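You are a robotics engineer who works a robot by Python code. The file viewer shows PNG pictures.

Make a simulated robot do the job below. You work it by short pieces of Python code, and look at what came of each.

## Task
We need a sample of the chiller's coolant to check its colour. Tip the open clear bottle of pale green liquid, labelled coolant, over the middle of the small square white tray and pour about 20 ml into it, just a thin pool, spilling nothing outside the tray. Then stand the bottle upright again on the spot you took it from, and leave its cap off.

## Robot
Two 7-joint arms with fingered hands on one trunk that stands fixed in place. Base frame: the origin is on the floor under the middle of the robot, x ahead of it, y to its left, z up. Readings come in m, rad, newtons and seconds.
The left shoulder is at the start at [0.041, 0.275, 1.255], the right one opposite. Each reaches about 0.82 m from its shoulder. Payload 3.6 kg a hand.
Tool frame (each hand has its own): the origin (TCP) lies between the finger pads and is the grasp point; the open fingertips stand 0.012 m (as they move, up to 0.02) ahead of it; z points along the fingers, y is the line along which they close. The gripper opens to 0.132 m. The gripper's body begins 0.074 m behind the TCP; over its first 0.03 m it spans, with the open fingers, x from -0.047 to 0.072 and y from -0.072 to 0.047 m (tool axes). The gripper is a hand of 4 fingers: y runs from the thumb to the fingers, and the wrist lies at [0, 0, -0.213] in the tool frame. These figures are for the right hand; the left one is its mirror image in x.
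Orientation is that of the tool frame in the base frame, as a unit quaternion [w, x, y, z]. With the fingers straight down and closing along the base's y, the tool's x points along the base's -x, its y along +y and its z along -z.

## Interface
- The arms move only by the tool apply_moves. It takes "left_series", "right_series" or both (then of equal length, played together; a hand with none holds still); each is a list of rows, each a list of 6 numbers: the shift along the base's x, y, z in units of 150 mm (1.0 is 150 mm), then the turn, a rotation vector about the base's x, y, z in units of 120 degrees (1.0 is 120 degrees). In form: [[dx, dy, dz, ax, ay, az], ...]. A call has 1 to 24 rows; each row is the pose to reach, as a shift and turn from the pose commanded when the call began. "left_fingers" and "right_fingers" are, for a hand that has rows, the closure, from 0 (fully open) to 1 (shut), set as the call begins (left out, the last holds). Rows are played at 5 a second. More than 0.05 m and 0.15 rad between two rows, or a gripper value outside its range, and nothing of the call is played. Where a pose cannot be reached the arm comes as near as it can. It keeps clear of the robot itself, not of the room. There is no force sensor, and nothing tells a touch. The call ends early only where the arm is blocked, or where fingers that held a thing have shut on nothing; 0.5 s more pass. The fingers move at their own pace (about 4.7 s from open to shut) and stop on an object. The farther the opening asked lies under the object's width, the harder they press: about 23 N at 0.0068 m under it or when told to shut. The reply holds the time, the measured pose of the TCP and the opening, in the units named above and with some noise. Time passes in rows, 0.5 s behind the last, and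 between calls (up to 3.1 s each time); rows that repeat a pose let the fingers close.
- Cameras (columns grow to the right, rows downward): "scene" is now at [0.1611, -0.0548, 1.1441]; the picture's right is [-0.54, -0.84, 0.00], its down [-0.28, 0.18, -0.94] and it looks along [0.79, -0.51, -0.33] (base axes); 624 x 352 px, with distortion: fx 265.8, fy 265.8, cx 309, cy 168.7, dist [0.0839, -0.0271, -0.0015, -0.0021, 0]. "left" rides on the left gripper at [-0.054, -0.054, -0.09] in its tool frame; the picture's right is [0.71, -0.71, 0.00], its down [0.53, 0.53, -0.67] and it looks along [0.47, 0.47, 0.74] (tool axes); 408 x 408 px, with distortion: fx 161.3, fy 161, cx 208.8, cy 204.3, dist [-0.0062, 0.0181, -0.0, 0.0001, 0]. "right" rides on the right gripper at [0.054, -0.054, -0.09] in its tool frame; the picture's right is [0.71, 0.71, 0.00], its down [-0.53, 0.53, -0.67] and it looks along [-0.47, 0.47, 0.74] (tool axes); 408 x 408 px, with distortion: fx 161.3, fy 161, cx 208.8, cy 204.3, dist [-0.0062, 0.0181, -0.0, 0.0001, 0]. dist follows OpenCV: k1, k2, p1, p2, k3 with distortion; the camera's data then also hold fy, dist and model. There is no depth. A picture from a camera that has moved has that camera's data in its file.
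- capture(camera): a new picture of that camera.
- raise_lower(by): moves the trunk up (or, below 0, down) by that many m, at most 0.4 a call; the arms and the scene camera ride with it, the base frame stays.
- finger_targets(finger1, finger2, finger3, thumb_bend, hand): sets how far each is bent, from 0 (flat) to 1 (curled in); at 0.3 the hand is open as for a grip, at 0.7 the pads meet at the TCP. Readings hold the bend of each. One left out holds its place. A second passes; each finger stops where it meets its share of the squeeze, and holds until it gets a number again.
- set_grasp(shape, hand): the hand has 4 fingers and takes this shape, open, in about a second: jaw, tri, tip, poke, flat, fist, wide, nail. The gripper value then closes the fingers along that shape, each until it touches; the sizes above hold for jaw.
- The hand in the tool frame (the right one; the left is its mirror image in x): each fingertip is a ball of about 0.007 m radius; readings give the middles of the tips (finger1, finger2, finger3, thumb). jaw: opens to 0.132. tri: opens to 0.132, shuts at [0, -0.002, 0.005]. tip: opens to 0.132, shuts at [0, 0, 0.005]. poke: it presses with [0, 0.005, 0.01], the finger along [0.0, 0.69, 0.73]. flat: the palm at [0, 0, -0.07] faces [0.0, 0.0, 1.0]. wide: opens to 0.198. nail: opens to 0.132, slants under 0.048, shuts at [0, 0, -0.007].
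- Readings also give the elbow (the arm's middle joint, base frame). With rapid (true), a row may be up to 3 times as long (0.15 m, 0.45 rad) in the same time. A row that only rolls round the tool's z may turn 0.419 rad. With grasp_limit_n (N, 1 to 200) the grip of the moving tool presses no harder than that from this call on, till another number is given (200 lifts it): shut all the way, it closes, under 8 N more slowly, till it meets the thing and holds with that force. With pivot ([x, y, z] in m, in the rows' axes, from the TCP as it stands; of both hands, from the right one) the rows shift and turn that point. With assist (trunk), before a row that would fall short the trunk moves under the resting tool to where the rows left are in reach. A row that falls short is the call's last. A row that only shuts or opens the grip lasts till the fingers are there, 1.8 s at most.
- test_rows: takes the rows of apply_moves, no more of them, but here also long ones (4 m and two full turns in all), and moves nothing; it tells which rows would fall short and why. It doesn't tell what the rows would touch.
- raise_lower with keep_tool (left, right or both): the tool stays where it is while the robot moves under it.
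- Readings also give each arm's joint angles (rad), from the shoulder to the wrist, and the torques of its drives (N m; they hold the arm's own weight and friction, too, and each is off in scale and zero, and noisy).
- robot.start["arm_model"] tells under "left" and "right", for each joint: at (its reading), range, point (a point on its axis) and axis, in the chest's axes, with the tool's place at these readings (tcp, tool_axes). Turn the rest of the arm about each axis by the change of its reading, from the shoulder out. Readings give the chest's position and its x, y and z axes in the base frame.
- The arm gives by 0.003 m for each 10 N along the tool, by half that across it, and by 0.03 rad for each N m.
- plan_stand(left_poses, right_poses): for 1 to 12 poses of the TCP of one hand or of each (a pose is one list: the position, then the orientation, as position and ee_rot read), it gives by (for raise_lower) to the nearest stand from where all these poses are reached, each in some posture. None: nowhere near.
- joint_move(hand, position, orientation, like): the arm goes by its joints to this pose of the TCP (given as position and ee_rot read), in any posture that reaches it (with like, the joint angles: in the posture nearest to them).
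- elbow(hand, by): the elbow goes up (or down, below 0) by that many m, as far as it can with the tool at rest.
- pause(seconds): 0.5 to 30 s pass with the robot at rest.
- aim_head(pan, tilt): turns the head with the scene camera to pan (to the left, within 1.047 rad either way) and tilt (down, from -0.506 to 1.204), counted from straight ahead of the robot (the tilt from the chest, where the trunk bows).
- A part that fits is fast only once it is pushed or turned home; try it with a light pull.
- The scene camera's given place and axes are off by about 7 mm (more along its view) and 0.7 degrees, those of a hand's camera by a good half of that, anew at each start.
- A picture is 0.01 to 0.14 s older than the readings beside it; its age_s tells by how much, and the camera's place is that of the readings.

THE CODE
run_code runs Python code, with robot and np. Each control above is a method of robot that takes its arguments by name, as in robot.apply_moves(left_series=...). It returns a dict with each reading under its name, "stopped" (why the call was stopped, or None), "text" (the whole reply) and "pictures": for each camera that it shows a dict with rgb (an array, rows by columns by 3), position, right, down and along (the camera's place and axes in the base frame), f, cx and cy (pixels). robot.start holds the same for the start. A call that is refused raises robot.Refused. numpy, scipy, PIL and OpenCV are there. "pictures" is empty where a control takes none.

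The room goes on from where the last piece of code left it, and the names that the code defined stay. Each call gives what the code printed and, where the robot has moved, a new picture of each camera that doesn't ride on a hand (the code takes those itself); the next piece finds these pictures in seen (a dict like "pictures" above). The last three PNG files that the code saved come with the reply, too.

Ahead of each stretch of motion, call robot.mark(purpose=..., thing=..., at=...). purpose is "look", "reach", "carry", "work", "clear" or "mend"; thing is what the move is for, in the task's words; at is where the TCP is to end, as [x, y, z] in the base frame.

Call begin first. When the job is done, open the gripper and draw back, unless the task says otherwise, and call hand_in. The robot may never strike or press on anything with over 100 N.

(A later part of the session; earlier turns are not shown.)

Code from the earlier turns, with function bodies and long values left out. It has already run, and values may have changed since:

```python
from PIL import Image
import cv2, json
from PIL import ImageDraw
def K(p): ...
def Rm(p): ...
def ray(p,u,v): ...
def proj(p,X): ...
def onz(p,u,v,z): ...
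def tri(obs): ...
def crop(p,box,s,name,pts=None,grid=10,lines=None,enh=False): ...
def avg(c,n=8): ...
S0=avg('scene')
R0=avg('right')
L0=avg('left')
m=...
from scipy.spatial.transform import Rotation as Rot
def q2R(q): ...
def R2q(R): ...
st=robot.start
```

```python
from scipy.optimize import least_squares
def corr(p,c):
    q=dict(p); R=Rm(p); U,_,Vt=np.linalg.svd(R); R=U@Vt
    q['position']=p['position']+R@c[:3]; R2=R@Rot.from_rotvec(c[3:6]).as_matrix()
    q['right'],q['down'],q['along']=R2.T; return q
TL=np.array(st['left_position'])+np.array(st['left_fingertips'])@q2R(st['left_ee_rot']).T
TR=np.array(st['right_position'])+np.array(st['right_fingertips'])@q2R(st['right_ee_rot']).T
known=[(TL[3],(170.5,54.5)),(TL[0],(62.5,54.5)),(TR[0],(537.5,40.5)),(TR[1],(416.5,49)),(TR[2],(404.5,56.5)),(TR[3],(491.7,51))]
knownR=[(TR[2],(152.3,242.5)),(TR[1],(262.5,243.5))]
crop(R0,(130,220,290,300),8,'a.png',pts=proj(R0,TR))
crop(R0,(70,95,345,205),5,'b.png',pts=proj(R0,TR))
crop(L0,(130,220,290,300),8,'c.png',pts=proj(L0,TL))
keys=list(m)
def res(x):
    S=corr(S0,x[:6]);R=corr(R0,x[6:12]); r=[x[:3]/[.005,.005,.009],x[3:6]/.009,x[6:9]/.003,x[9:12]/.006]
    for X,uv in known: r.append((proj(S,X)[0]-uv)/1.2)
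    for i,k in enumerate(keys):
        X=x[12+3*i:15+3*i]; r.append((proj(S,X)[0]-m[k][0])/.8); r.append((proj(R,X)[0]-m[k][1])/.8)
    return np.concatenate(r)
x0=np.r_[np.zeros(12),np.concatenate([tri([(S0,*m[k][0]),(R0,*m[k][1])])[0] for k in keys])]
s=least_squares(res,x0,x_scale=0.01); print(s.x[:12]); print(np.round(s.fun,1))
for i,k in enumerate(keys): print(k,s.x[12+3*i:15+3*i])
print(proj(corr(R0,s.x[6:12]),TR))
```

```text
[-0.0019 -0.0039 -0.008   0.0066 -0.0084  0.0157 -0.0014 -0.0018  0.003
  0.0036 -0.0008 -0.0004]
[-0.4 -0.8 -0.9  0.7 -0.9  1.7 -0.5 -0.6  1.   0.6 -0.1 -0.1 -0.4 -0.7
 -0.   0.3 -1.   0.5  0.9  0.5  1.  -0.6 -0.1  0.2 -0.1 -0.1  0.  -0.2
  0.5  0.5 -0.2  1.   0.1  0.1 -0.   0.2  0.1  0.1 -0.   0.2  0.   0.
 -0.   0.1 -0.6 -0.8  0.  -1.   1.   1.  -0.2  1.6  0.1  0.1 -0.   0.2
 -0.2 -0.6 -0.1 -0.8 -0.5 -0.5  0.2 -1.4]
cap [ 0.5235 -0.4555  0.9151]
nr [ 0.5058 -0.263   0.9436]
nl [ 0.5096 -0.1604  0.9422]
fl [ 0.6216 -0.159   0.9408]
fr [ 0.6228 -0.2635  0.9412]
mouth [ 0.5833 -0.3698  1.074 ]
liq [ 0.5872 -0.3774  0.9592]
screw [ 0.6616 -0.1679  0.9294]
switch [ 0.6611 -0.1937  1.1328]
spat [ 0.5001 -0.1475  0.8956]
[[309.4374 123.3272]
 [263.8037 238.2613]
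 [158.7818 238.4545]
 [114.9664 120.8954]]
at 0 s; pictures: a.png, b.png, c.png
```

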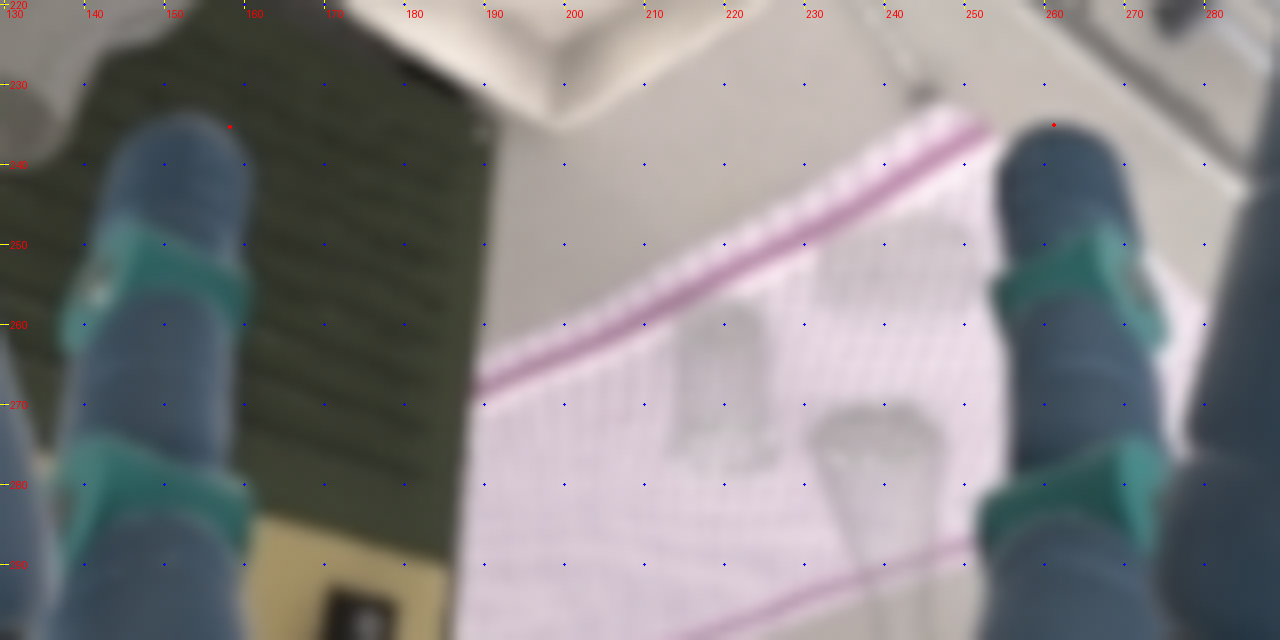

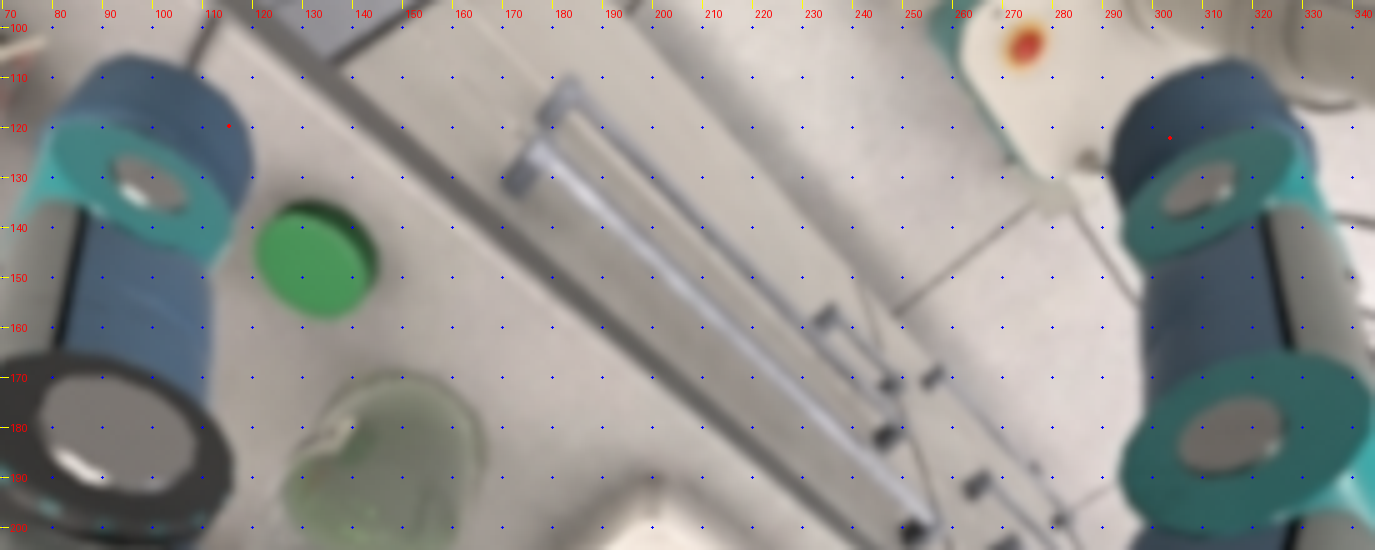

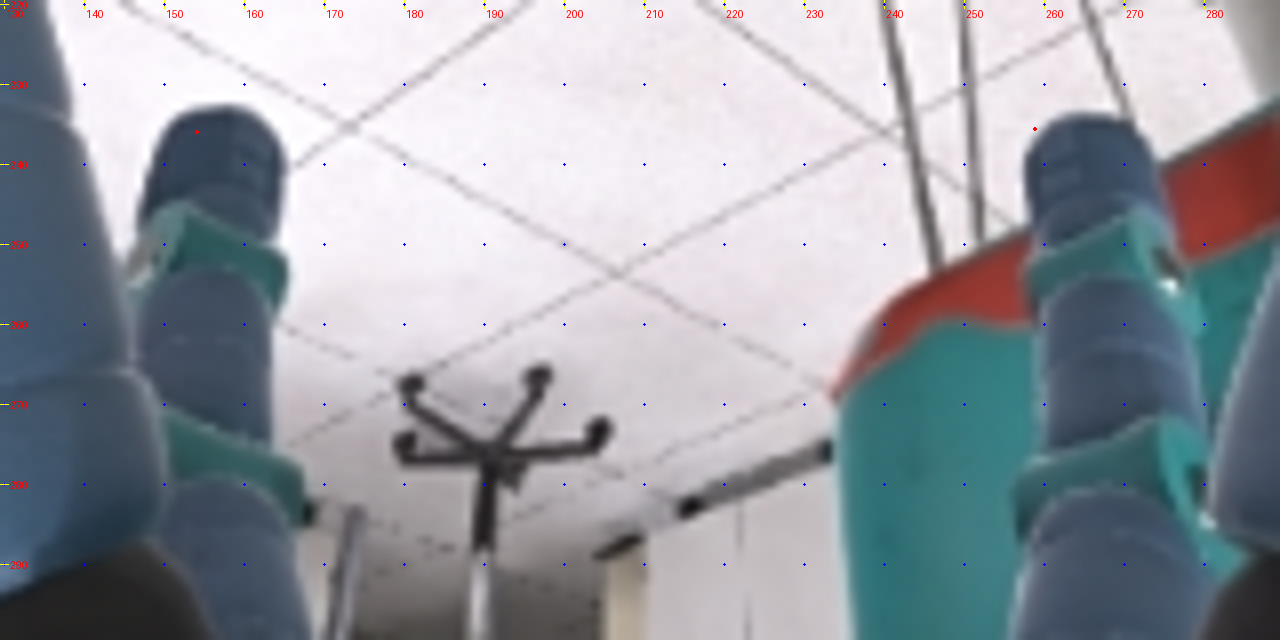

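```python
knownR=[(TR[2],(152.5,241),1.2),(TR[1],(262,242),1.2),(TR[3],(100.5,123.5),2.5),(TR[0],(311.5,125),2.5)]
def res(x):
    S=corr(S0,x[:6]);R=corr(R0,x[6:12]); r=[x[:3]/[.005,.005,.009],x[3:6]/.009,x[6:9]/.003,x[9:12]/.006]
    for X,uv in known: r.append((proj(S,X)[0]-uv)/1.2)
    for X,uv,sg in knownR: r.append((proj(R,X)[0]-uv)/sg)
    D={}
    for i,k in enumerate(keys):
        X=x[12+3*i:15+3*i];D[k]=X; r.append((proj(S,X)[0]-m[k][0])/.8); r.append((proj(R,X)[0]-m[k][1])/.8)
    r.append((D['mouth']-D['liq'])[:2]/.002)
    zz=np.array([D[k][2] for k in ['nr','nl','fl','fr']]); r.append((zz-zz.mean())/.0005)
    return np.concatenate(r)
s=least_squares(res,x0,x_scale=0.01); print(s.x[:12]); print(np.round(s.fun,1))
for i,k in enumerate(keys): print(k,s.x[12+3*i:15+3*i])
cS,cR=s.x[:6].copy(),s.x[6:12].copy()
S,Rc=corr(S0,cS),corr(R0,cR)
def rings(c,prof,R=np.eye(3)):
    a=np.linspace(0,2*np.pi,40)
    return [np.array(c)+np.c_[r*np.cos(a),r*np.sin(a),a*0+h]@R.T for h,r in prof]
prof=[(0.002,.042),(.064,.041),(.10,.043),(.125,.034),(.143,.019),(.178,.019)]
B=[.585,-.374,.893]
crop(S,(295,105,365,215),9,'a.png',lines=[proj(S,r) for r in rings(B,prof)],grid=0,enh=True)
crop(Rc,(105,160,180,250),11,'b.png',lines=[proj(Rc,r) for r in rings(B,prof)],grid=0,enh=True)
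for uv in [(420,201),(270,258),(100,322)]: print('edge',onz(S,*uv,.893))
print('post',onz(S,410,186,.893),'tray bottom',onz(S,249,249.5,.893),onz(S,305,231,.893),'chiller',onz(S,296,186,.893),onz(S,221,207,.893))
Rg=np.stack([np.array([0,-1,1])/2**.5,np.array([0,-1,-1])/2**.5,[1,0,0]],1)
Rx=lambda d:Rot.from_euler('x',d,degrees=True).as_matrix()
print(robot.plan_stand(right_poses=[[.47,-.374,1.02]+R2q(Rg),[.585,-.374,1.02]+R2q(Rg),[.565,-.26,1.0]+R2q(Rx(-85)@Rg)]))
```

```text
[-0.0022 -0.0044 -0.0083  0.0041 -0.0074  0.0158  0.0015 -0.005   0.0075
 -0.0033  0.0029 -0.0017]
[-0.4 -0.9 -0.9  0.5 -0.8  1.8  0.5 -1.7  2.5 -0.6  0.5 -0.3 -0.3 -0.7
 -0.1  0.2 -1.1  0.5  0.9  0.4  1.  -0.8 -0.2 -0.   0.8  0.6 -0.4 -0.3
  0.9 -1.1 -1.  -0.3 -0.3 -0.2  0.1 -0.4  0.4  1.  -0.6  0.9  0.1  0.2
 -0.1  0.4  0.1 -0.3  0.3  0.3  0.1 -0.2  0.2  0.2 -0.1 -0.4 -1.1 -0.9
  0.7  0.9  1.2  2.1  0.   0.  -0.   0.1 -0.2 -0.4 -0.1 -0.5 -0.5 -0.5
  0.2 -1.3 -0.3  1.8  0.2  0.  -0.1 -0.1]
cap [ 0.5181 -0.4498  0.9177]
nr [ 0.5025 -0.2609  0.944 ]
nl [ 0.5054 -0.1591  0.9439]
fl [ 0.6142 -0.1575  0.9439]
fr [ 0.6158 -0.2607  0.9439]
mouth [ 0.5784 -0.3674  1.0733]
liq [ 0.579  -0.371   0.9622]
screw [ 0.6548 -0.1663  0.9316]
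switch [ 0.6545 -0.1921  1.1321]
spat [ 0.4959 -0.1462  0.898 ]
edge [ 0.4691 -0.5272  0.893 ]
edge [ 0.4745 -0.1788  0.893 ]
edge [0.4831 0.0202 0.893 ]
post [ 0.5336 -0.5784  0.893 ] tray bottom [ 0.5124 -0.1603  0.893 ] [ 0.5069 -0.2608  0.893 ] chiller [ 0.6928 -0.35    0.893 ] [ 0.6856 -0.1644  0.893 ]
{'stopped': None, 'text': 'by: 0.0', 'by': 0.0, 'pictures': {}}
at 0 s; pictures: scene, a.png, b.png
```

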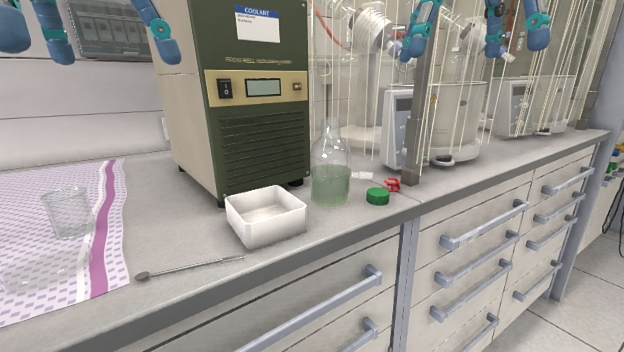

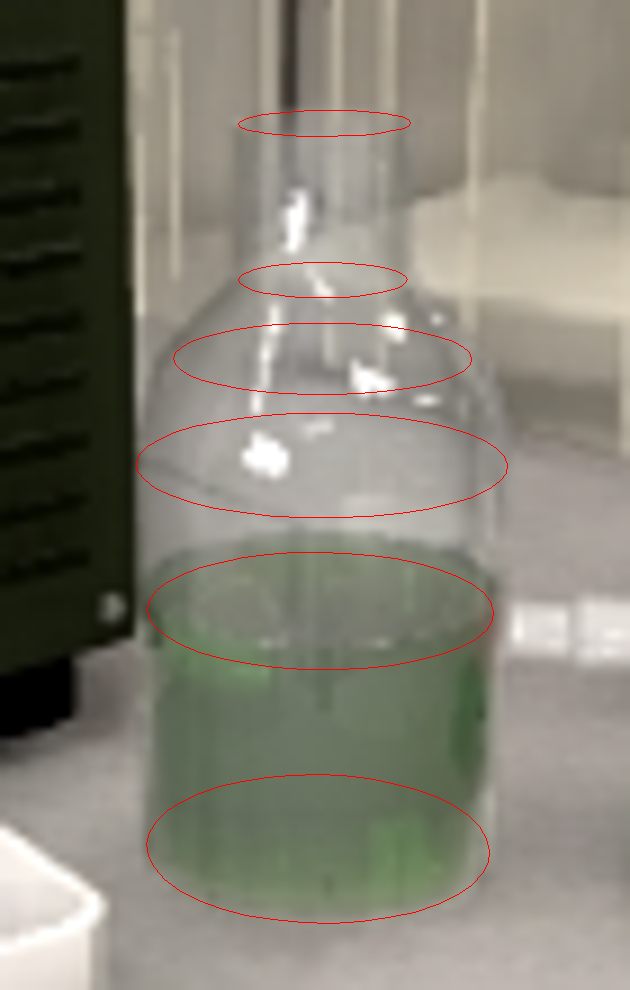

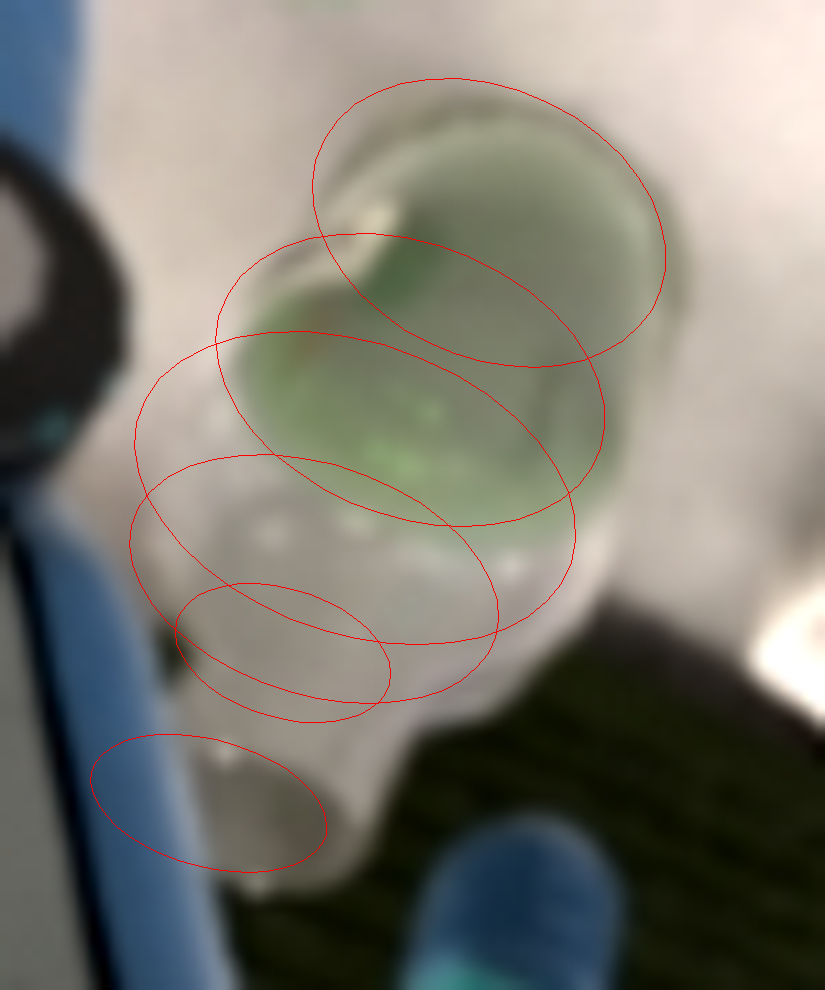

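```python
cmd={'p':np.array(st['right_position'],float),'R':q2R([0,0,1,0])}
def rows_for(poses):
    return [[float(v) for v in np.r_[(np.array(p)-cmd['p'])/.15,Rot.from_matrix(R@cmd['R'].T).as_rotvec()/np.radians(120)]] for p,R in poses]
def ease(n,a=.25):
    t=(np.arange(n)+.5)/n; v=np.minimum(1,np.minimum(t,1-t)/a); return np.cumsum(v)/v.sum()
def seg(p0,R0_,p1,R1,ts):
    rv=Rot.from_matrix(R1@R0_.T).as_rotvec()
    return [(np.array(p0)+(np.array(p1)-p0)*t,Rot.from_rotvec(rv*t).as_matrix()@R0_) for t in ts]
pre=np.array([.47,-.370,1.028]); G=np.array([.58,-.370,1.028])
poses=seg(cmd['p'],cmd['R'],pre,Rg,np.linspace(0,1,9)[1:])+[(G,Rg),(G+[0,0,.03],Rg)]+seg(G+[0,0,.03],Rg,[.56,-.26,1.0],Rx(-88)@Rg,np.linspace(0,1,7)[1:])
r=robot.test_rows(right_series=rows_for(poses)); print({k:v for k,v in r.items() if k!='pictures'})
am=st['arm_model']['right']; Cp=np.array(st['chest position']); Ca=np.array(st['chest axes']).T
def fk(q):
    R=np.eye(3);t=np.zeros(3);pts=[]
    for i in range(7):
        p=np.array(am['point'][i]);a=np.array(am['axis'][i]); pts.append(Cp+Ca@(R@p+t))
        Ri=Rot.from_rotvec(a/np.linalg.norm(a)*(q[i]-am['at'][i])).as_matrix()
        t=t+R@(p-Ri@p); R=R@Ri
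    return Cp+Ca@(R@np.array(am['tcp'])+t),Ca@R@np.array(am['tool_axes']).T,pts
lo,hi=np.array(am['range']).T
def ik(p,R,q0):
    f=lambda q:np.r_[(fk(q)[0]-p)*100,Rot.from_matrix(fk(q)[1]@R.T).as_rotvec()*30,(q-q0)*.1]
    s=least_squares(f,np.clip(q0,lo+1e-3,hi-1e-3),bounds=(lo,hi)); return s.x,np.linalg.norm(s.fun[:6])
q=np.array(am['at'])
for p,R in poses:
    q,e=ik(p,R,q); print(np.round(p,3),np.round(q,2),round(e,3),np.round(fk(q)[2][3],3))
```

```text
{'stopped': None, 'text': 'right hand would fall short: row 5, 6, 7, 8, 9, 10, 11, 12, 13, 14 (row 5: joint 3, 4 at its end (1 is at the shoulder); short by 0.01 m and 0.157 rad; another posture of the arm reaches the last pose; with assist the robot looks for a place from which the rows are in reach)\nright fingertips at the last pose, as now bent (base frame): [[0.565, -0.21, 1.055], [0.565, -0.312, 1.052], [0.565, -0.308, 0.95], [0.565, -0.206, 0.953]]', 'right hand would fall short': 'row 5, 6, 7, 8, 9, 10, 11, 12, 13, 14 (row 5: joint 3, 4 at its end (1 is at the shoulder); short by 0.01 m and 0.157 rad; another posture of the arm reaches the last pose; with assist the robot looks for a place from which the rows are in reach)', 'right fingertips at the last pose, as now bent (base frame)': [[0.565, -0.21, 1.055], [0.565, -0.312, 1.052], [0.565, -0.308, 0.95], [0.565, -0.206, 0.953]]}
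[ 0.368 -0.38   1.16 ] [ 1.09  1.44 -0.6   2.16 -1.49  1.97  2.31] 0.0 [ 0.179 -0.557  1.278]
[ 0.382 -0.379  1.141] [ 1.11  1.39 -0.71  2.29 -1.75  1.99  2.18] 0.0 [ 0.195 -0.55   1.269]
[ 0.397 -0.377  1.122] [ 1.1   1.35 -0.85  2.42 -2.06  1.99  2.03] 0.0 [ 0.204 -0.546  1.258]
[ 0.412 -0.376  1.103] [ 1.08  1.34 -1.03  2.51 -2.43  1.96  1.87] 0.0 [ 0.206 -0.545  1.245]
[ 0.426 -0.374  1.084] [ 2.13  1.04 -2.57  2.51 -2.64  1.54  2.46] 0.286 [ 0.259 -0.43   1.418]
[ 0.441 -0.373  1.066] [ 1.96  0.92 -2.57  2.47 -2.86  1.74  2.36] 2.267 [ 0.295 -0.412  1.377]
[ 0.455 -0.371  1.047] [ 1.86  0.69 -2.57  2.37 -2.86  1.91  2.3 ] 7.203 [ 0.332 -0.357  1.34 ]
[ 0.47  -0.37   1.028] [ 1.79  0.53 -2.57  2.27 -2.86  2.    2.16] 12.544 [ 0.347 -0.316  1.31 ]
[ 0.58  -0.37   1.028] [ 1.84  0.58 -2.57  1.88 -2.86  1.54  2.02] 12.454 [ 0.342 -0.324  1.329]
[ 0.58  -0.37   1.058] [ 1.93  0.63 -2.57  1.95 -2.86  1.5   1.98] 12.209 [ 0.332 -0.333  1.358]
[ 0.577 -0.352  1.048] [ 1.9   0.58 -2.57  1.95 -2.86  1.55  1.76] 11.376 [ 0.338 -0.319  1.347]
[ 0.573 -0.333  1.039] [ 1.88  0.53 -2.57  1.95 -2.86  1.59  1.53] 10.517 [ 0.342 -0.307  1.337]
[ 0.57  -0.315  1.029] [ 1.86  0.48 -2.57  1.94 -2.86  1.62  1.3 ] 9.641 [ 0.346 -0.294  1.326]
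[ 0.567 -0.297  1.019] [ 1.84  0.44 -2.57  1.93 -2.86  1.65  1.06] 8.757 [ 0.349 -0.283  1.316]
[ 0.563 -0.278  1.01 ] [ 1.82  0.39 -2.57  1.92 -2.86  1.68  0.82] 7.871 [ 0.351 -0.271  1.306]
[ 0.56 -0.26  1.  ] [ 1.8   0.35 -2.57  1.9  -2.86  1.69  0.58] 6.99 [ 0.352 -0.26   1.296]
at 0 s; pictures: scene
```

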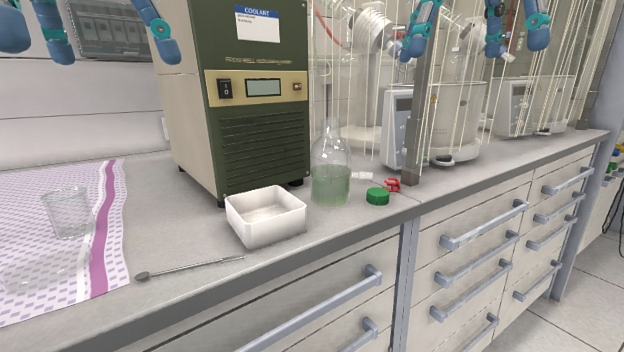

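```python
rng=np.random.default_rng(0)
sol=[]
for i in range(70):
    q,e=ik(G,Rg,rng.uniform(lo,hi))
    if e<.02: sol.append(q)
sol.sort(key=lambda q:fk(q)[2][3][1])
for q in sol: print(np.round(q,2),np.round(fk(q)[2][3],3), round(np.minimum(q-lo,hi-q).min(),2))
```

```text
[ 0.73  1.23 -1.24  1.88 -0.73 -0.94 -1.81] [ 0.181 -0.548  1.16 ] 0.63
[ 0.57  1.18 -1.02  1.88 -0.73 -0.86 -1.93] [ 0.163 -0.548  1.131] 0.64
[ 0.53  1.16 -0.95  1.88  2.41  0.83  1.17] [ 0.157 -0.546  1.121] 0.45
[ 0.49  1.14 -0.89  1.87  2.42  0.81  1.14] [ 0.152 -0.545  1.112] 0.44
[ 0.89  1.25 -1.46  1.88  2.42  1.02  1.44] [ 0.198 -0.544  1.186] 0.44
[ 0.94  1.26 -1.53  1.89  2.43  1.04  1.47] [ 0.203 -0.542  1.193] 0.44
[ 0.95  1.26 -1.54  1.89 -0.71 -1.05 -1.67] [ 0.204 -0.542  1.195] 0.63
[ 1.06  1.25 -1.68  1.88 -0.7  -1.1  -1.6 ] [ 0.215 -0.537  1.21 ] 0.63
[ 1.11  1.25 -1.75  1.88  2.44  1.12  1.57] [ 0.221 -0.534  1.217] 0.42
[ 1.12  1.25 -1.76  1.88 -0.7  -1.12 -1.57] [ 0.222 -0.533  1.218] 0.63
[ 1.13  1.25 -1.78  1.88  2.45  1.13  1.58] [ 0.224 -0.532  1.22 ] 0.41
[ 0.29  0.97 -0.57  1.86 -0.67 -0.65 -2.29] [ 0.124 -0.524  1.057] 0.65
[ 1.23  1.23 -1.92  1.88  2.46  1.17  1.64] [ 0.235 -0.524  1.234] 0.4
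[ 1.3   1.21 -2.02  1.88  2.48  1.21  1.69] [ 0.243 -0.518  1.244] 0.38
[ 1.32  1.2  -2.05  1.88 -0.66 -1.22 -1.44] [ 0.246 -0.515  1.248] 0.51
[ 0.25  0.91 -0.49  1.86 -0.64 -0.6  -2.39] [ 0.117 -0.515  1.041] 0.62
[ 0.25  0.9  -0.49  1.86 -0.63 -0.6  -2.39] [ 0.116 -0.514  1.04 ] 0.61
[ 1.37  1.18 -2.11  1.88 -0.65 -1.24 -1.41] [ 0.252 -0.51   1.254] 0.46
[ 1.38  1.18 -2.13  1.88  2.5   1.25  1.75] [ 0.254 -0.508  1.256] 0.36
[ 1.4   1.17 -2.16  1.88 -0.63 -1.26 -1.38] [ 0.257 -0.505  1.259] 0.4
[ 1.42  1.16 -2.19  1.88  2.51  1.27  1.78] [ 0.259 -0.502  1.262] 0.35
[ 0.2   0.8  -0.37  1.86  2.58  0.53  0.56] [ 0.106 -0.495  1.015] 0.28
[ 0.15  0.6  -0.18  1.85 -0.33 -0.44 -3.  ] [ 0.094 -0.453  0.977] 0.0
[ 0.15  0.6  -0.18  1.85 -0.33 -0.44 -3.  ] [ 0.094 -0.453  0.977] 0.0
[ 0.15  0.6  -0.18  1.85 -0.33 -0.44 -3.  ] [ 0.094 -0.453  0.977] 0.0
[ 1.65  0.97 -2.57  1.86 -0.51 -1.42 -1.12] [ 0.299 -0.45   1.298] 0.0
[ 0.14  0.57 -0.15  1.85  2.86  0.43  0.06] [ 0.093 -0.445  0.972] 0.0
[ 0.13  0.5  -0.08  1.85 -0.15 -0.41  3.  ] [ 0.091 -0.427  0.96 ] 0.0
[ 0.13  0.5  -0.08  1.85 -0.15 -0.41  3.  ] [ 0.091 -0.427  0.96 ] 0.0
[ 0.13  0.5  -0.08  1.85 -0.15 -0.41  3.  ] [ 0.091 -0.427  0.96 ] 0.0
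[ 0.13  0.5  -0.08  1.85 -0.15 -0.41  3.  ] [ 0.091 -0.427  0.96 ] 0.0
[ 0.14  0.25  0.12  1.85 -2.86  0.43 -0.81] [ 0.093 -0.36   0.935] 0.0
[ 0.14  0.25  0.12  1.85 -2.86  0.43 -0.81] [ 0.093 -0.36   0.935] 0.0
[ 0.14  0.25  0.12  1.85 -2.86  0.43 -0.81] [ 0.093 -0.36   0.935] 0.0
[ 0.14  0.25  0.12  1.85 -2.86  0.43 -0.81] [ 0.093 -0.36   0.935] 0.0
[ 0.14  0.25  0.12  1.85 -2.86  0.43 -0.81] [ 0.093 -0.36   0.935] 0.0
[ 0.14  0.25  0.12  1.85 -2.86  0.43 -0.81] [ 0.093 -0.36   0.935] 0.0
[ 0.14  0.25  0.12  1.85 -2.86  0.43 -0.81] [ 0.093 -0.36   0.935] 0.0
[ 0.14  0.25  0.12  1.85 -2.86  0.43 -0.81] [ 0.093 -0.36   0.935] 0.0
[ 0.14  0.25  0.12  1.85 -2.86  0.43 -0.81] [ 0.093 -0.36   0.935] 0.0
[ 0.14  0.25  0.13  1.85 -2.86  0.43 -0.81] [ 0.093 -0.36   0.935] 0.0
[ 0.28 -0.18  0.54  1.86 -2.46  0.67 -1.65] [ 0.127 -0.236  0.937] 0.22
[ 0.36 -0.29  0.69  1.87  0.71 -0.76  1.33] [ 0.143 -0.204  0.95 ] 0.11
[ 0.48 -0.39  0.88  1.87  0.72 -0.86  1.17] [ 0.163 -0.173  0.969] 0.01
[ 0.5  -0.4   0.91  1.87  0.72 -0.88  1.15] [ 0.166 -0.169  0.973] 0.0
[ 0.5  -0.4   0.91  1.87  0.72 -0.88  1.15] [ 0.166 -0.169  0.973] 0.0
[ 0.5  -0.4   0.91  1.87  0.73 -0.88  1.15] [ 0.166 -0.169  0.973] 0.0
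[ 0.5  -0.4   0.91  1.87  0.73 -0.88  1.15] [ 0.166 -0.169  0.973] 0.0
[ 0.5  -0.4   0.91  1.87  0.72 -0.88  1.15] [ 0.166 -0.169  0.973] 0.0
[ 0.5  -0.4   0.91  1.87 -2.42  0.88 -2.  ] [ 0.166 -0.169  0.973] 0.0
[ 0.5  -0.4   0.91  1.87 -2.42  0.88 -1.99] [ 0.166 -0.169  0.973] 0.0
[ 1.65 -0.2   2.57  1.86 -2.76  1.51 -2.99] [ 0.324 -0.145  1.205] 0.0
[ 1.65 -0.21  2.57  1.86  0.38 -1.51  0.15] [ 0.324 -0.145  1.205] 0.0
[ 1.45 -0.4   2.23  1.87  0.53 -1.39  0.41] [ 0.29  -0.116  1.144] 0.0
[ 1.45 -0.4   2.23  1.87  0.53 -1.39  0.41] [ 0.29  -0.116  1.144] 0.0
at 0 s; pictures: none, as the robot has not moved
```

```python
q0=np.array(am['at'])
tips=np.array([[.08,0,.01],[0,.08,.01],[-.08,0,.01],[0,-.08,.01]])
for name,Rt,like in [('A',Rg,[.53,1.16,-.95,1.88,2.41,.83,1.17]),('A2',Rg,[.25,.9,-.5,1.86,2.5,.6,.75]),('B',Rx(90)@Rg,[.57,1.18,-1.02,1.88,-.73,-.86,-.36])]:
  for pp in [pre]:
    q1,e=ik(pp,Rt,np.array(like)); print(name,np.round(q1,2),e)
    for t in np.linspace(0,1,11):
        p,R,pts=fk(q0+(q1-q0)*t); T=p+tips@R.T
        print(round(t,1),np.round(p,3),np.round(R[:,2],2),'tips',np.round(T.min(0),2),np.round(T.max(0),2),'elb',np.round(pts[3],2))
q=np.array([.53,1.16,-.95,1.88,2.41,.83,1.17])
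for p,R in poses[8:]:
    q,e=ik(p,R,q); print(np.round(p,3),np.round(q,2),round(e,3),np.round(fk(q)[2][3],3))
```

```text
A [ 0.29  1.34 -0.95  2.22  2.29  1.04  1.22] 0.0002526620516780565
0.0 [ 0.353 -0.38   1.181] [ 0.  0. -1.] tips [ 0.27 -0.46  1.17] [ 0.43 -0.3   1.17] elb [ 0.16 -0.57  1.29]
0.1 [ 0.295 -0.325  1.16 ] [-0.32  0.26 -0.91] tips [ 0.22 -0.4   1.13] [ 0.37 -0.25  1.18] elb [ 0.16 -0.57  1.27]
0.2 [ 0.243 -0.28   1.175] [-0.6   0.47 -0.65] tips [ 0.17 -0.34  1.12] [ 0.3  -0.22  1.22] elb [ 0.16 -0.57  1.26]
0.3 [ 0.212 -0.25   1.218] [-0.75  0.61 -0.26] tips [ 0.15 -0.29  1.14] [ 0.26 -0.19  1.29] elb [ 0.15 -0.57  1.24]
0.4 [ 0.213 -0.238  1.271] [-0.72  0.67  0.18] tips [ 0.16 -0.29  1.2 ] [ 0.25 -0.17  1.35] elb [ 0.15 -0.57  1.23]
0.5 [ 0.25  -0.244  1.316] [-0.51  0.64  0.58] tips [ 0.19 -0.3   1.26] [ 0.3  -0.18  1.38] elb [ 0.14 -0.57  1.21]
0.6 [ 0.312 -0.266  1.332] [-0.16  0.53  0.83] tips [ 0.25 -0.32  1.31] [ 0.37 -0.2   1.37] elb [ 0.14 -0.57  1.2 ]
0.7 [ 0.384 -0.297  1.308] [0.26 0.38 0.89] tips [ 0.32 -0.35  1.28] [ 0.45 -0.24  1.35] elb [ 0.13 -0.58  1.19]
0.8 [ 0.445 -0.33   1.242] [0.64 0.22 0.74] tips [ 0.4  -0.39  1.2 ] [ 0.5  -0.27  1.3 ] elb [ 0.12 -0.58  1.17]
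0.9 [ 0.477 -0.356  1.143] [0.91 0.08 0.41] tips [ 0.46 -0.41  1.09] [ 0.51 -0.3   1.2 ] elb [ 0.11 -0.58  1.16]
1.0 [ 0.47  -0.37   1.028] [ 1. -0. -0.] tips [ 0.48 -0.43  0.97] [ 0.48 -0.31  1.08] elb [ 0.09 -0.58  1.15]
A2 [-0.1   0.99 -0.38  2.2   2.39  0.69  0.79] 0.00026757376867839416
0.0 [ 0.353 -0.38   1.181] [ 0.  0. -1.] tips [ 0.27 -0.46  1.17] [ 0.43 -0.3   1.17] elb [ 0.16 -0.57  1.29]
0.1 [ 0.299 -0.311  1.162] [-0.3   0.32 -0.9 ] tips [ 0.22 -0.38  1.12] [ 0.37 -0.24  1.18] elb [ 0.16 -0.57  1.26]
0.2 [ 0.25  -0.257  1.185] [-0.57  0.57 -0.59] tips [ 0.18 -0.3   1.12] [ 0.31 -0.2   1.24] elb [ 0.16 -0.57  1.24]
0.3 [ 0.223 -0.228  1.237] [-0.7   0.7  -0.15] tips [ 0.16 -0.28  1.16] [ 0.27 -0.17  1.31] elb [ 0.16 -0.57  1.21]
0.4 [ 0.233 -0.227  1.297] [-0.63  0.7   0.32] tips [ 0.17 -0.27  1.23] [ 0.28 -0.17  1.38] elb [ 0.15 -0.57  1.18]
0.5 [ 0.278 -0.251  1.34 ] [-0.38  0.59  0.71] tips [ 0.21 -0.29  1.29] [ 0.34 -0.2   1.4 ] elb [ 0.14 -0.56  1.15]
0.6 [ 0.344 -0.291  1.346] [-0.01  0.4   0.92] tips [ 0.28 -0.35  1.33] [ 0.41 -0.23  1.38] elb [ 0.13 -0.56  1.13]
0.7 [ 0.413 -0.334  1.307] [0.39 0.19 0.9 ] tips [ 0.35 -0.4   1.28] [ 0.48 -0.26  1.35] elb [ 0.1  -0.56  1.1 ]
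0.8 [ 0.463 -0.367  1.228] [0.73 0.03 0.68] tips [ 0.42 -0.44  1.18] [ 0.52 -0.3   1.29] elb [ 0.08 -0.55  1.08]
0.9 [ 0.483 -0.38   1.128] [ 0.94 -0.04  0.35] tips [ 0.47 -0.45  1.07] [ 0.52 -0.32  1.19] elb [ 0.05 -0.55  1.06]
1.0 [ 0.47  -0.37   1.028] [ 1. -0. -0.] tips [ 0.48 -0.43  0.97] [ 0.48 -0.31  1.08] elb [ 0.02 -0.54  1.05]
B [ 0.35  1.36 -1.03  2.23 -0.85 -1.07 -0.32] 0.0002463517105750693
0.0 [ 0.353 -0.38   1.181] [ 0.  0. -1.] tips [ 0.27 -0.46  1.17] [ 0.43 -0.3   1.17] elb [ 0.16 -0.57  1.29]
0.1 [ 0.373 -0.33   1.148] [ 0.05  0.24 -0.97] tips [ 0.3  -0.4   1.12] [ 0.45 -0.25  1.16] elb [ 0.16 -0.57  1.27]
0.2 [ 0.391 -0.283  1.126] [ 0.1   0.46 -0.88] tips [ 0.32 -0.34  1.09] [ 0.46 -0.22  1.14] elb [ 0.16 -0.57  1.26]
0.3 [ 0.408 -0.244  1.113] [ 0.17  0.64 -0.75] tips [ 0.35 -0.29  1.06] [ 0.47 -0.19  1.15] elb [ 0.15 -0.57  1.25]
0.4 [ 0.426 -0.217  1.108] [ 0.28  0.76 -0.58] tips [ 0.36 -0.25  1.04] [ 0.49 -0.17  1.16] elb [ 0.15 -0.57  1.23]
0.5 [ 0.446 -0.205  1.106] [ 0.41  0.82 -0.41] tips [ 0.38 -0.24  1.03] [ 0.52 -0.16  1.17] elb [ 0.15 -0.57  1.22]
0.6 [ 0.466 -0.21   1.102] [ 0.56  0.79 -0.25] tips [ 0.41 -0.25  1.02] [ 0.54 -0.16  1.18] elb [ 0.14 -0.57  1.21]
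0.7 [ 0.483 -0.232  1.094] [ 0.72  0.68 -0.12] tips [ 0.44 -0.28  1.01] [ 0.55 -0.17  1.17] elb [ 0.13 -0.58  1.19]
0.8 [ 0.493 -0.268  1.078] [ 0.86  0.5  -0.04] tips [ 0.46 -0.33  1.  ] [ 0.54 -0.2   1.15] elb [ 0.12 -0.58  1.18]
0.9 [ 0.49  -0.316  1.055] [0.96 0.27 0.  ] tips [ 0.48 -0.38  0.99] [ 0.52 -0.25  1.12] elb [ 0.11 -0.58  1.17]
1.0 [ 0.47  -0.37   1.028] [ 1.  0. -0.] tips [ 0.48 -0.43  0.97] [ 0.48 -0.31  1.08] elb [ 0.1  -0.58  1.16]
[ 0.58  -0.37   1.028] [ 0.53  1.16 -0.95  1.88  2.41  0.83  1.17] 0.0 [ 0.157 -0.546  1.121]
[ 0.58  -0.37   1.058] [ 0.57  1.21 -0.94  1.94  2.51  0.85  1.12] 0.0 [ 0.159 -0.553  1.141]
[ 0.577 -0.352  1.048] [ 0.62  1.19 -1.03  1.95  2.5   0.92  0.88] 0.0 [ 0.17  -0.547  1.139]
[ 0.573 -0.333  1.039] [ 0.67  1.16 -1.12  1.96  2.48  0.99  0.64] 0.0 [ 0.182 -0.539  1.137]
[ 0.57  -0.315  1.029] [ 0.72  1.12 -1.2   1.96  2.47  1.06  0.39] 0.0 [ 0.195 -0.531  1.134]
[ 0.567 -0.297  1.019] [ 0.76  1.08 -1.28  1.95  2.47  1.12  0.15] 0.0 [ 0.208 -0.521  1.131]
[ 0.563 -0.278  1.01 ] [ 0.81  1.03 -1.36  1.94  2.46  1.19 -0.09] 0.0 [ 0.222 -0.509  1.128]
[ 0.56 -0.26  1.  ] [ 0.86  0.98 -1.44  1.93  2.46  1.25 -0.33] 0.0 [ 0.236 -0.496  1.126]
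at 0 s; pictures: none, as the robot has not moved
```

```python
import time
Aax=np.array(am['axis']);Aax/=np.linalg.norm(Aax,axis=1)[:,None];Apt=np.array(am['point'])
def fkv(Q):
    n=len(Q);R=np.tile(np.eye(3),(n,1,1));t=np.zeros((n,3))
    for i in range(7):
        Ri=Rot.from_rotvec(np.outer(Q[:,i]-am['at'][i],Aax[i])).as_matrix()
        t=t+np.einsum('nij,nj->ni',R,Apt[i]-Ri@Apt[i]);R=R@Ri
    return Cp+(R@np.array(am['tcp'])+t)@Ca.T,Ca@R@np.array(am['tool_axes']).T
N=24
q1,_=ik(pre,Rg,np.array([.3,1.2,-.85,2.2,2.3,.95,1.17]))
t=np.linspace(0,1,N+1); Q=q0+np.outer(t,q1-q0)
b0=q0[5]*np.array([np.cos(q0[4]),np.sin(q0[4])]);b1=q1[5]*np.array([np.cos(q1[4]),np.sin(q1[4])])
b=b0+np.outer(t,b1-b0)+np.outer(4*t*(1-t),[.7,.35])
Q[:,4]=np.arctan2(b[:,1],b[:,0]);Q[:,5]=np.hypot(*b.T);Q[:,6]=(q0[4]+q0[6])*(1-t)+(q1[4]+q1[6])*t-Q[:,4]
def f(x):
    Qq=np.vstack([q0,x.reshape(N,7)]);p,R=fkv(Qq)
    dr=Rot.from_matrix(R[1:]@R[:-1].transpose(0,2,1)).as_rotvec()
    return np.r_[(np.diff(p,axis=0)*8).ravel(),dr.ravel()*1.5,(np.diff(Qq,axis=0)*[1,1,1,1,.45,.45,.45]).ravel(),(p[-1]-pre)*100,Rot.from_matrix(R[-1]@Rg.T).as_rotvec()*30,(np.maximum(0,Qq[1:]-hi+.12)*10).ravel(),np.maximum(0,.4-Qq[:,5])*5,np.maximum(0,p[:,0]-.47)*50]
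t0=time.time();s=least_squares(f,Q[1:].ravel(),max_nfev=40);print(time.time()-t0)
Qq=np.vstack([q0,s.x.reshape(N,7)]);p,R=fkv(Qq)
dr=Rot.from_matrix(R[1:]@R[:-1].transpose(0,2,1)).magnitude()
for i in range(0,N+1,2): print(np.round(p[i],3),np.round(R[i][:,2],2),np.round(Qq[i],2),np.round(fk(Qq[i])[2][3],2),np.round(fk(Qq[i])[2][5],2))
print(dr)
app=[(p[i],Rot.from_matrix(R[i]).as_matrix()) for i in range(1,N+1)]; app[-1]=(pre,Rg)
print(robot.test_rows(right_series=rows_for(app))['text'])
print(robot.test_rows(right_series=rows_for(app[1::2]+poses[8:]+[(poses[-1][0],Rx(-130)@Rg)]))['text'])
```

```text
1.0460729598999023
[ 0.353 -0.38   1.181] [ 0.  0. -1.] [ 1.05  1.52 -0.52  2.04 -1.25  1.92  2.43] [ 0.16 -0.57  1.29] [ 0.35 -0.38  1.39]
[ 0.36  -0.376  1.167] [-0.05  0.23 -0.97] [ 0.99  1.6  -0.59  1.94 -1.09  1.72  2.47] [ 0.14 -0.57  1.29] [ 0.37 -0.43  1.37]
[ 0.368 -0.372  1.153] [-0.06  0.46 -0.89] [ 0.92  1.67 -0.68  1.86 -0.9   1.53  2.47] [ 0.12 -0.58  1.3 ] [ 0.38 -0.47  1.34]
[ 0.378 -0.368  1.14 ] [-0.02  0.65 -0.76] [ 0.84  1.72 -0.76  1.81 -0.68  1.35  2.45] [ 0.1  -0.58  1.3 ] [ 0.38 -0.51  1.3 ]
[ 0.387 -0.366  1.127] [ 0.07  0.8  -0.59] [ 0.75  1.75 -0.86  1.78 -0.43  1.19  2.39] [ 0.09 -0.58  1.3 ] [ 0.37 -0.54  1.25]
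[ 0.398 -0.364  1.115] [ 0.19  0.89 -0.41] [ 0.67  1.76 -0.95  1.78 -0.15  1.05  2.31] [ 0.08 -0.58  1.29] [ 0.36 -0.55  1.2 ]
[ 0.409 -0.363  1.103] [ 0.34  0.91 -0.23] [ 0.6   1.76 -1.03  1.81  0.16  0.95  2.19] [ 0.08 -0.59  1.28] [ 0.34 -0.56  1.15]
[ 0.42  -0.363  1.09 ] [ 0.5   0.86 -0.08] [ 0.53  1.73 -1.1   1.85  0.5   0.88  2.05] [ 0.08 -0.59  1.27] [ 0.31 -0.55  1.11]
[ 0.431 -0.364  1.078] [0.65 0.76 0.04] [ 0.49  1.69 -1.15  1.92  0.86  0.84  1.89] [ 0.08 -0.59  1.26] [ 0.29 -0.53  1.07]
[ 0.442 -0.365  1.065] [0.79 0.6  0.12] [ 0.46  1.63 -1.19  1.99  1.22  0.84  1.72] [ 0.09 -0.59  1.24] [ 0.27 -0.49  1.04]
[ 0.452 -0.367  1.053] [0.9  0.41 0.14] [ 0.44  1.56 -1.22  2.08  1.59  0.89  1.55] [ 0.09 -0.59  1.22] [ 0.26 -0.46  1.02]
[ 0.462 -0.369  1.04 ] [0.97 0.21 0.1 ] [ 0.45  1.49 -1.22  2.16  1.95  0.99  1.41] [ 0.1  -0.58  1.2 ] [ 0.25 -0.41  1.02]
[ 0.47  -0.37   1.028] [1. 0. 0.] [ 0.49  1.4  -1.2   2.23  2.29  1.13  1.31] [ 0.12 -0.58  1.17] [ 0.26 -0.37  1.03]
[0.1537 0.1542 0.1546 0.155  0.1552 0.1555 0.1556 0.1556 0.1555 0.1553
 0.155  0.1546 0.1542 0.1536 0.1531 0.1526 0.1523 0.152  0.152  0.1522
 0.1525 0.153  0.1535 0.154 ]
right hand would fall short: row 21, 22, 23, 24 (row 21: joint 3, 5 at its end (1 is at the shoulder); short by 0.004 m and 1.204 rad; another posture of the arm reaches the last pose; with assist the robot looks for a place from which the rows are in reach)
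right fingertips at the last pose, as now bent (base frame): [[0.475, -0.42, 1.081], [0.475, -0.42, 0.98], [0.475, -0.318, 0.98], [0.475, -0.318, 1.082]]
right hand would fall short: row 11, 12, 13, 14, 15, 16, 17, 18 (row 11: joint 3, 5 at its end (1 is at the shoulder); short by 0.004 m and 1.065 rad; another posture of the arm reaches the last pose; with assist the robot looks for a place from which the rows are in reach)
right fingertips at the last pose, as now bent (base frame): [[0.565, -0.188, 1.009], [0.565, -0.266, 1.074], [0.565, -0.331, 0.996], [0.565, -0.253, 0.93]]
at 0 s; pictures: scene
```

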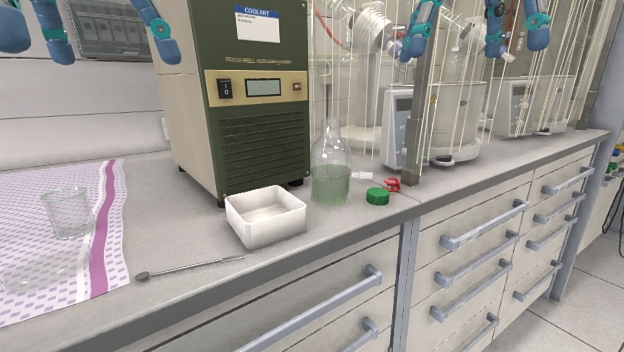

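```python
def simik(ps,q,show=2):
    for i,(p,R) in enumerate(ps):
        q,e=ik(p,R,q)
        if show and i%show==show-1: print(np.round(p,3),np.round(R[:,2],2),np.round(q,2),round(e,2),np.round(fk(q)[2][3],2),np.round(fk(q)[2][5],2))
    return q
simik(app,q0,3)
cands={}
for ww,wp,qe in [(.6,5,[0,1.05,-.5,2.2,2.3,.75,.9]),(.3,5,[0,1.05,-.5,2.2,2.3,.75,.9]),(.2,4,[0,1.05,-.5,2.2,2.3,.75,.9])]:
    qe,_=ik(pre,Rg,np.array(qe))
    def f(x):
        Qq=np.vstack([q0,x.reshape(N-1,7),qe]);p,R=fkv(Qq)
        dr=Rot.from_matrix(R[1:]@R[:-1].transpose(0,2,1)).as_rotvec()
        return np.r_[(np.diff(p,axis=0)*wp).ravel(),dr.ravel()*1.5,(np.diff(Qq,axis=0)*[1,1,1,1,ww,ww,ww]).ravel(),np.maximum(0,.4-Qq[:,5])*5,np.maximum(0,p[:,0]-.47)*50]
    s=least_squares(f,Q[1:-1].ravel(),max_nfev=60)
    Qq=np.vstack([q0,s.x.reshape(N-1,7),qe]);p,R=fkv(Qq)
    dr=Rot.from_matrix(R[1:]@R[:-1].transpose(0,2,1)).magnitude()
    a=[(p[i],Rot.from_matrix(R[i]).as_matrix()) for i in range(1,N+1)]; a[-1]=(pre,Rg); cands[ww]=a
    print('---',ww,dr.sum(),dr.max()); simik(a,q0,3)
    print(robot.test_rows(right_series=rows_for(a[1::2]+poses[8:]+[(poses[-1][0],Rx(-130)@Rg)]))['text'].split('\n')[0])
```

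```text
[ 0.364 -0.374  1.16 ] [-0.06  0.35 -0.94] [ 0.85  1.58 -0.48  1.89 -1.03  1.68  2.51] 0.0 [ 0.13 -0.58  1.28] [ 0.38 -0.45  1.36]
[ 0.378 -0.368  1.14 ] [-0.02  0.65 -0.76] [ 0.6   1.63 -0.44  1.79 -0.77  1.42  2.53] 0.0 [ 0.1  -0.58  1.27] [ 0.38 -0.51  1.3 ]
[ 0.392 -0.365  1.121] [ 0.13  0.86 -0.5 ] [ 0.33  1.64 -0.39  1.76 -0.46  1.18  2.51] 0.0 [ 0.08 -0.59  1.25] [ 0.37 -0.55  1.23]
[ 0.409 -0.363  1.103] [ 0.34  0.91 -0.23] [ 0.07  1.57 -0.3   1.78 -0.18  0.95  2.5 ] 0.0 [ 0.06 -0.59  1.22] [ 0.34 -0.56  1.15]
[ 0.425 -0.363  1.084] [ 0.57  0.82 -0.01] [-0.12  1.4  -0.21  1.85  0.04  0.71  2.51] 0.0 [ 0.03 -0.59  1.17] [ 0.3  -0.54  1.09]
[ 0.442 -0.365  1.065] [0.79 0.6  0.12] [-0.22  1.15 -0.13  1.96  0.2   0.41  2.52] 0.0 [-0.   -0.57  1.1 ] [ 0.27 -0.49  1.04]
[ 0.457 -0.368  1.046] [0.94 0.31 0.12] [-0.25  0.79 -0.03  2.08  0.27  0.03  2.52] 0.0 [-0.02 -0.5   1.01] [ 0.26 -0.43  1.02]
[ 0.47  -0.37   1.028] [1. 0. 0.] [-0.2   0.33  0.07  2.2   0.14 -0.42  2.57] 0.0 [-0.02 -0.39  0.94] [ 0.26 -0.37  1.03]
--- 0.6 3.712667400604482 0.1593061588609557
[ 0.362 -0.368  1.156] [-0.06  0.38 -0.92] [ 0.81  1.59 -0.46  1.91 -1.01  1.64  2.47] 0.0 [ 0.13 -0.58  1.28] [ 0.37 -0.45  1.35]
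[ 0.376 -0.357  1.135] [-0.01  0.7  -0.71] [ 0.54  1.63 -0.41  1.82 -0.72  1.36  2.46] 0.0 [ 0.1  -0.59  1.26] [ 0.38 -0.51  1.29]
[ 0.392 -0.349  1.116] [ 0.15  0.89 -0.42] [ 0.25  1.6  -0.34  1.79 -0.42  1.11  2.42] 0.0 [ 0.08 -0.59  1.24] [ 0.36 -0.54  1.21]
[ 0.41  -0.345  1.097] [ 0.38  0.91 -0.13] [ 0.01  1.46 -0.24  1.82 -0.18  0.88  2.41] 0.0 [ 0.05 -0.59  1.19] [ 0.33 -0.54  1.13]
[ 0.428 -0.345  1.08 ] [0.62 0.78 0.08] [-0.14  1.25 -0.16  1.91 -0.    0.62  2.43] 0.0 [ 0.02 -0.58  1.12] [ 0.29 -0.51  1.06]
[ 0.445 -0.35   1.062] [0.83 0.53 0.18] [-0.22  0.98 -0.1   2.01  0.13  0.31  2.44] 0.0 [-0.01 -0.54  1.05] [ 0.27 -0.46  1.02]
[ 0.459 -0.359  1.045] [0.96 0.25 0.15] [-0.24  0.67 -0.02  2.11  0.19 -0.03  2.48] 0.0 [-0.03 -0.47  0.99] [ 0.26 -0.41  1.01]
[ 0.47  -0.37   1.028] [1. 0. 0.] [-0.2   0.33  0.07  2.2   0.15 -0.42  2.57] 0.0 [-0.02 -0.39  0.94] [ 0.26 -0.37  1.03]
right hand would fall short: row 11, 12, 13, 14, 15, 16, 17, 18 (row 11: joint 3, 5 at its end (1 is at the shoulder); short by 0.004 m and 0.995 rad; another posture of the arm reaches the last pose; with assist the robot looks for a place from which the rows are in reach)
--- 0.3 3.6956468186878224 0.15629989434960978
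[ 0.365 -0.364  1.155] [-0.05  0.34 -0.94] [ 0.85  1.57 -0.48  1.92 -1.05  1.66  2.55] 0.0 [ 0.13 -0.58  1.27] [ 0.38 -0.44  1.35]
[ 0.382 -0.349  1.132] [-0.    0.65 -0.76] [ 0.62  1.59 -0.44  1.84 -0.83  1.38  2.61] 0.0 [ 0.11 -0.58  1.26] [ 0.38 -0.49  1.29]
[ 0.401 -0.339  1.112] [ 0.14  0.85 -0.51] [ 0.36  1.57 -0.38  1.81 -0.57  1.11  2.62] 0.0 [ 0.09 -0.59  1.24] [ 0.37 -0.52  1.22]
[ 0.421 -0.336  1.094] [ 0.36  0.9  -0.24] [ 0.11  1.46 -0.28  1.83 -0.34  0.86  2.62] 0.0 [ 0.07 -0.59  1.19] [ 0.34 -0.53  1.14]
[ 0.438 -0.338  1.076] [ 0.6   0.8  -0.01] [-0.07  1.27 -0.19  1.89 -0.17  0.6   2.65] 0.0 [ 0.04 -0.58  1.13] [ 0.31 -0.51  1.08]
[ 0.453 -0.345  1.059] [0.81 0.58 0.11] [-0.17  1.03 -0.12  1.99 -0.05  0.31  2.68] 0.0 [ 0.01 -0.55  1.07] [ 0.28 -0.47  1.03]
[ 0.464 -0.357  1.043] [0.95 0.3  0.12] [-0.22  0.74 -0.05  2.09  0.02 -0.02  2.72] 0.0 [-0.02 -0.49  1.  ] [ 0.26 -0.42  1.02]
[ 0.47  -0.37   1.028] [1. 0. 0.] [-0.2   0.41  0.02  2.2  -0.01 -0.42  2.79] 0.0 [-0.02 -0.41  0.95] [ 0.26 -0.37  1.03]
right hand would fall short: row 11, 12, 13, 14, 15, 16, 17, 18 (row 11: joint 3, 5 at its end (1 is at the shoulder); short by 0.003 m and 1.012 rad; another posture of the arm reaches the last pose; with assist the robot looks for a place from which the rows are in reach)
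--- 0.2 3.692153943009959 0.15554703168349185
[ 0.364 -0.357  1.152] [-0.06  0.33 -0.94] [ 0.87  1.55 -0.49  1.94 -1.07  1.66  2.59] 0.0 [ 0.14 -0.57  1.27] [ 0.38 -0.43  1.35]
[ 0.382 -0.337  1.129] [-0.01  0.63 -0.78] [ 0.65  1.56 -0.46  1.87 -0.87  1.38  2.68] 0.0 [ 0.12 -0.58  1.25] [ 0.38 -0.47  1.29]
[ 0.404 -0.323  1.109] [ 0.13  0.83 -0.54] [ 0.41  1.54 -0.4   1.84 -0.65  1.1   2.73] 0.0 [ 0.1  -0.59  1.23] [ 0.38 -0.5   1.22]
[ 0.426 -0.318  1.091] [ 0.34  0.9  -0.27] [ 0.18  1.43 -0.31  1.86 -0.45  0.83  2.75] 0.0 [ 0.08 -0.59  1.19] [ 0.35 -0.51  1.15]
[ 0.445 -0.321  1.074] [ 0.58  0.81 -0.05] [-0.01  1.26 -0.22  1.91 -0.29  0.56  2.78] 0.0 [ 0.05 -0.58  1.13] [ 0.32 -0.49  1.08]
[ 0.459 -0.333  1.058] [0.8  0.6  0.09] [-0.13  1.03 -0.14  1.99 -0.18  0.28  2.82] 0.0 [ 0.01 -0.55  1.06] [ 0.29 -0.46  1.04]
[ 0.468 -0.351  1.042] [0.94 0.31 0.11] [-0.2   0.76 -0.08  2.09 -0.11 -0.04  2.87] 0.0 [-0.01 -0.5   1.  ] [ 0.27 -0.42  1.02]
[ 0.47  -0.37   1.028] [1. 0. 0.] [-0.2   0.47 -0.01  2.2  -0.12 -0.42  2.93] 0.0 [-0.02 -0.42  0.95] [ 0.26 -0.37  1.03]
right hand would fall short: row 11, 12, 13, 14, 15, 16, 17, 18 (row 11: joint 3, 5 at its end (1 is at the shoulder); short by 0.004 m and 1.012 rad; another posture of the arm reaches the last pose; with assist the robot looks for a place from which the rows are in reach)
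at 0 s; pictures: scene
```

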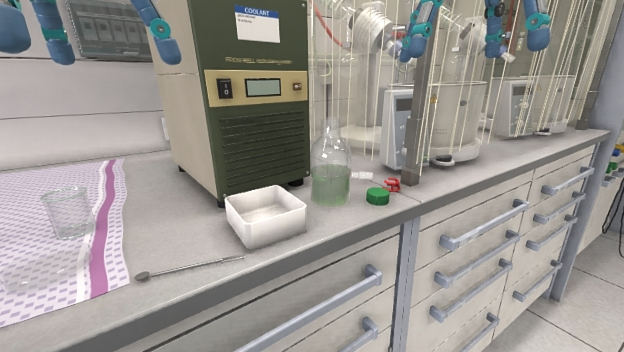

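```python
def rows_for(poses):
    out=[];prev=np.zeros(3)
    for p,R in poses:
        rv=Rot.from_matrix(R@cmd['R'].T).as_rotvec();n=np.linalg.norm(rv)
        if n>1e-6:
            alt=rv/n*(n-2*np.pi)
            if np.linalg.norm(alt-prev)<np.linalg.norm(rv-prev): rv=alt
        prev=rv; out.append([float(v) for v in np.r_[(np.array(p)-cmd['p'])/.15,rv/np.radians(120)]])
    return out
for k,a in list(cands.items())+[('app',app)]:
    print(k,robot.test_rows(right_series=rows_for(a[1::2]+poses[8:]+[(poses[-1][0],Rx(-130)@Rg)]))['text'].split('\n')[0])
    print(k,robot.test_rows(right_series=rows_for(a))['text'].split('\n')[0])
    # probe which wrist branch: roll the other way
    print(k,robot.test_rows(right_series=rows_for(a[1::2]+[(pre,Rx(d)@Rg) for d in range(15,181,15)]))['text'].split('\n')[0])
```

```text
0.6 every row is in reach
0.6 every row is in reach
0.6 right hand would fall short: row 24 (row 24: joint 5, 7 at its end (1 is at the shoulder); short by 0.002 m and 0.087 rad; another posture of the arm reaches the last pose; with assist the robot looks for a place from which the rows are in reach)
0.3 every row is in reach
0.3 every row is in reach
0.3 right hand would fall short: row 24 (row 24: joint 5, 7 at its end (1 is at the shoulder); short by 0.002 m and 0.087 rad; another posture of the arm reaches the last pose; with assist the robot looks for a place from which the rows are in reach)
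0.2 every row is in reach
0.2 every row is in reach
0.2 right hand would fall short: row 24 (row 24: joint 5, 7 at its end (1 is at the shoulder); short by 0.002 m and 0.087 rad; another posture of the arm reaches the last pose; with assist the robot looks for a place from which the rows are in reach)
app every row is in reach
app every row is in reach
app right hand would fall short: row 24 (row 24: joint 5, 7 at its end (1 is at the shoulder); short by 0.002 m and 0.087 rad; another posture of the arm reaches the last pose; with assist the robot looks for a place from which the rows are in reach)
at 0 s; pictures: scene
```

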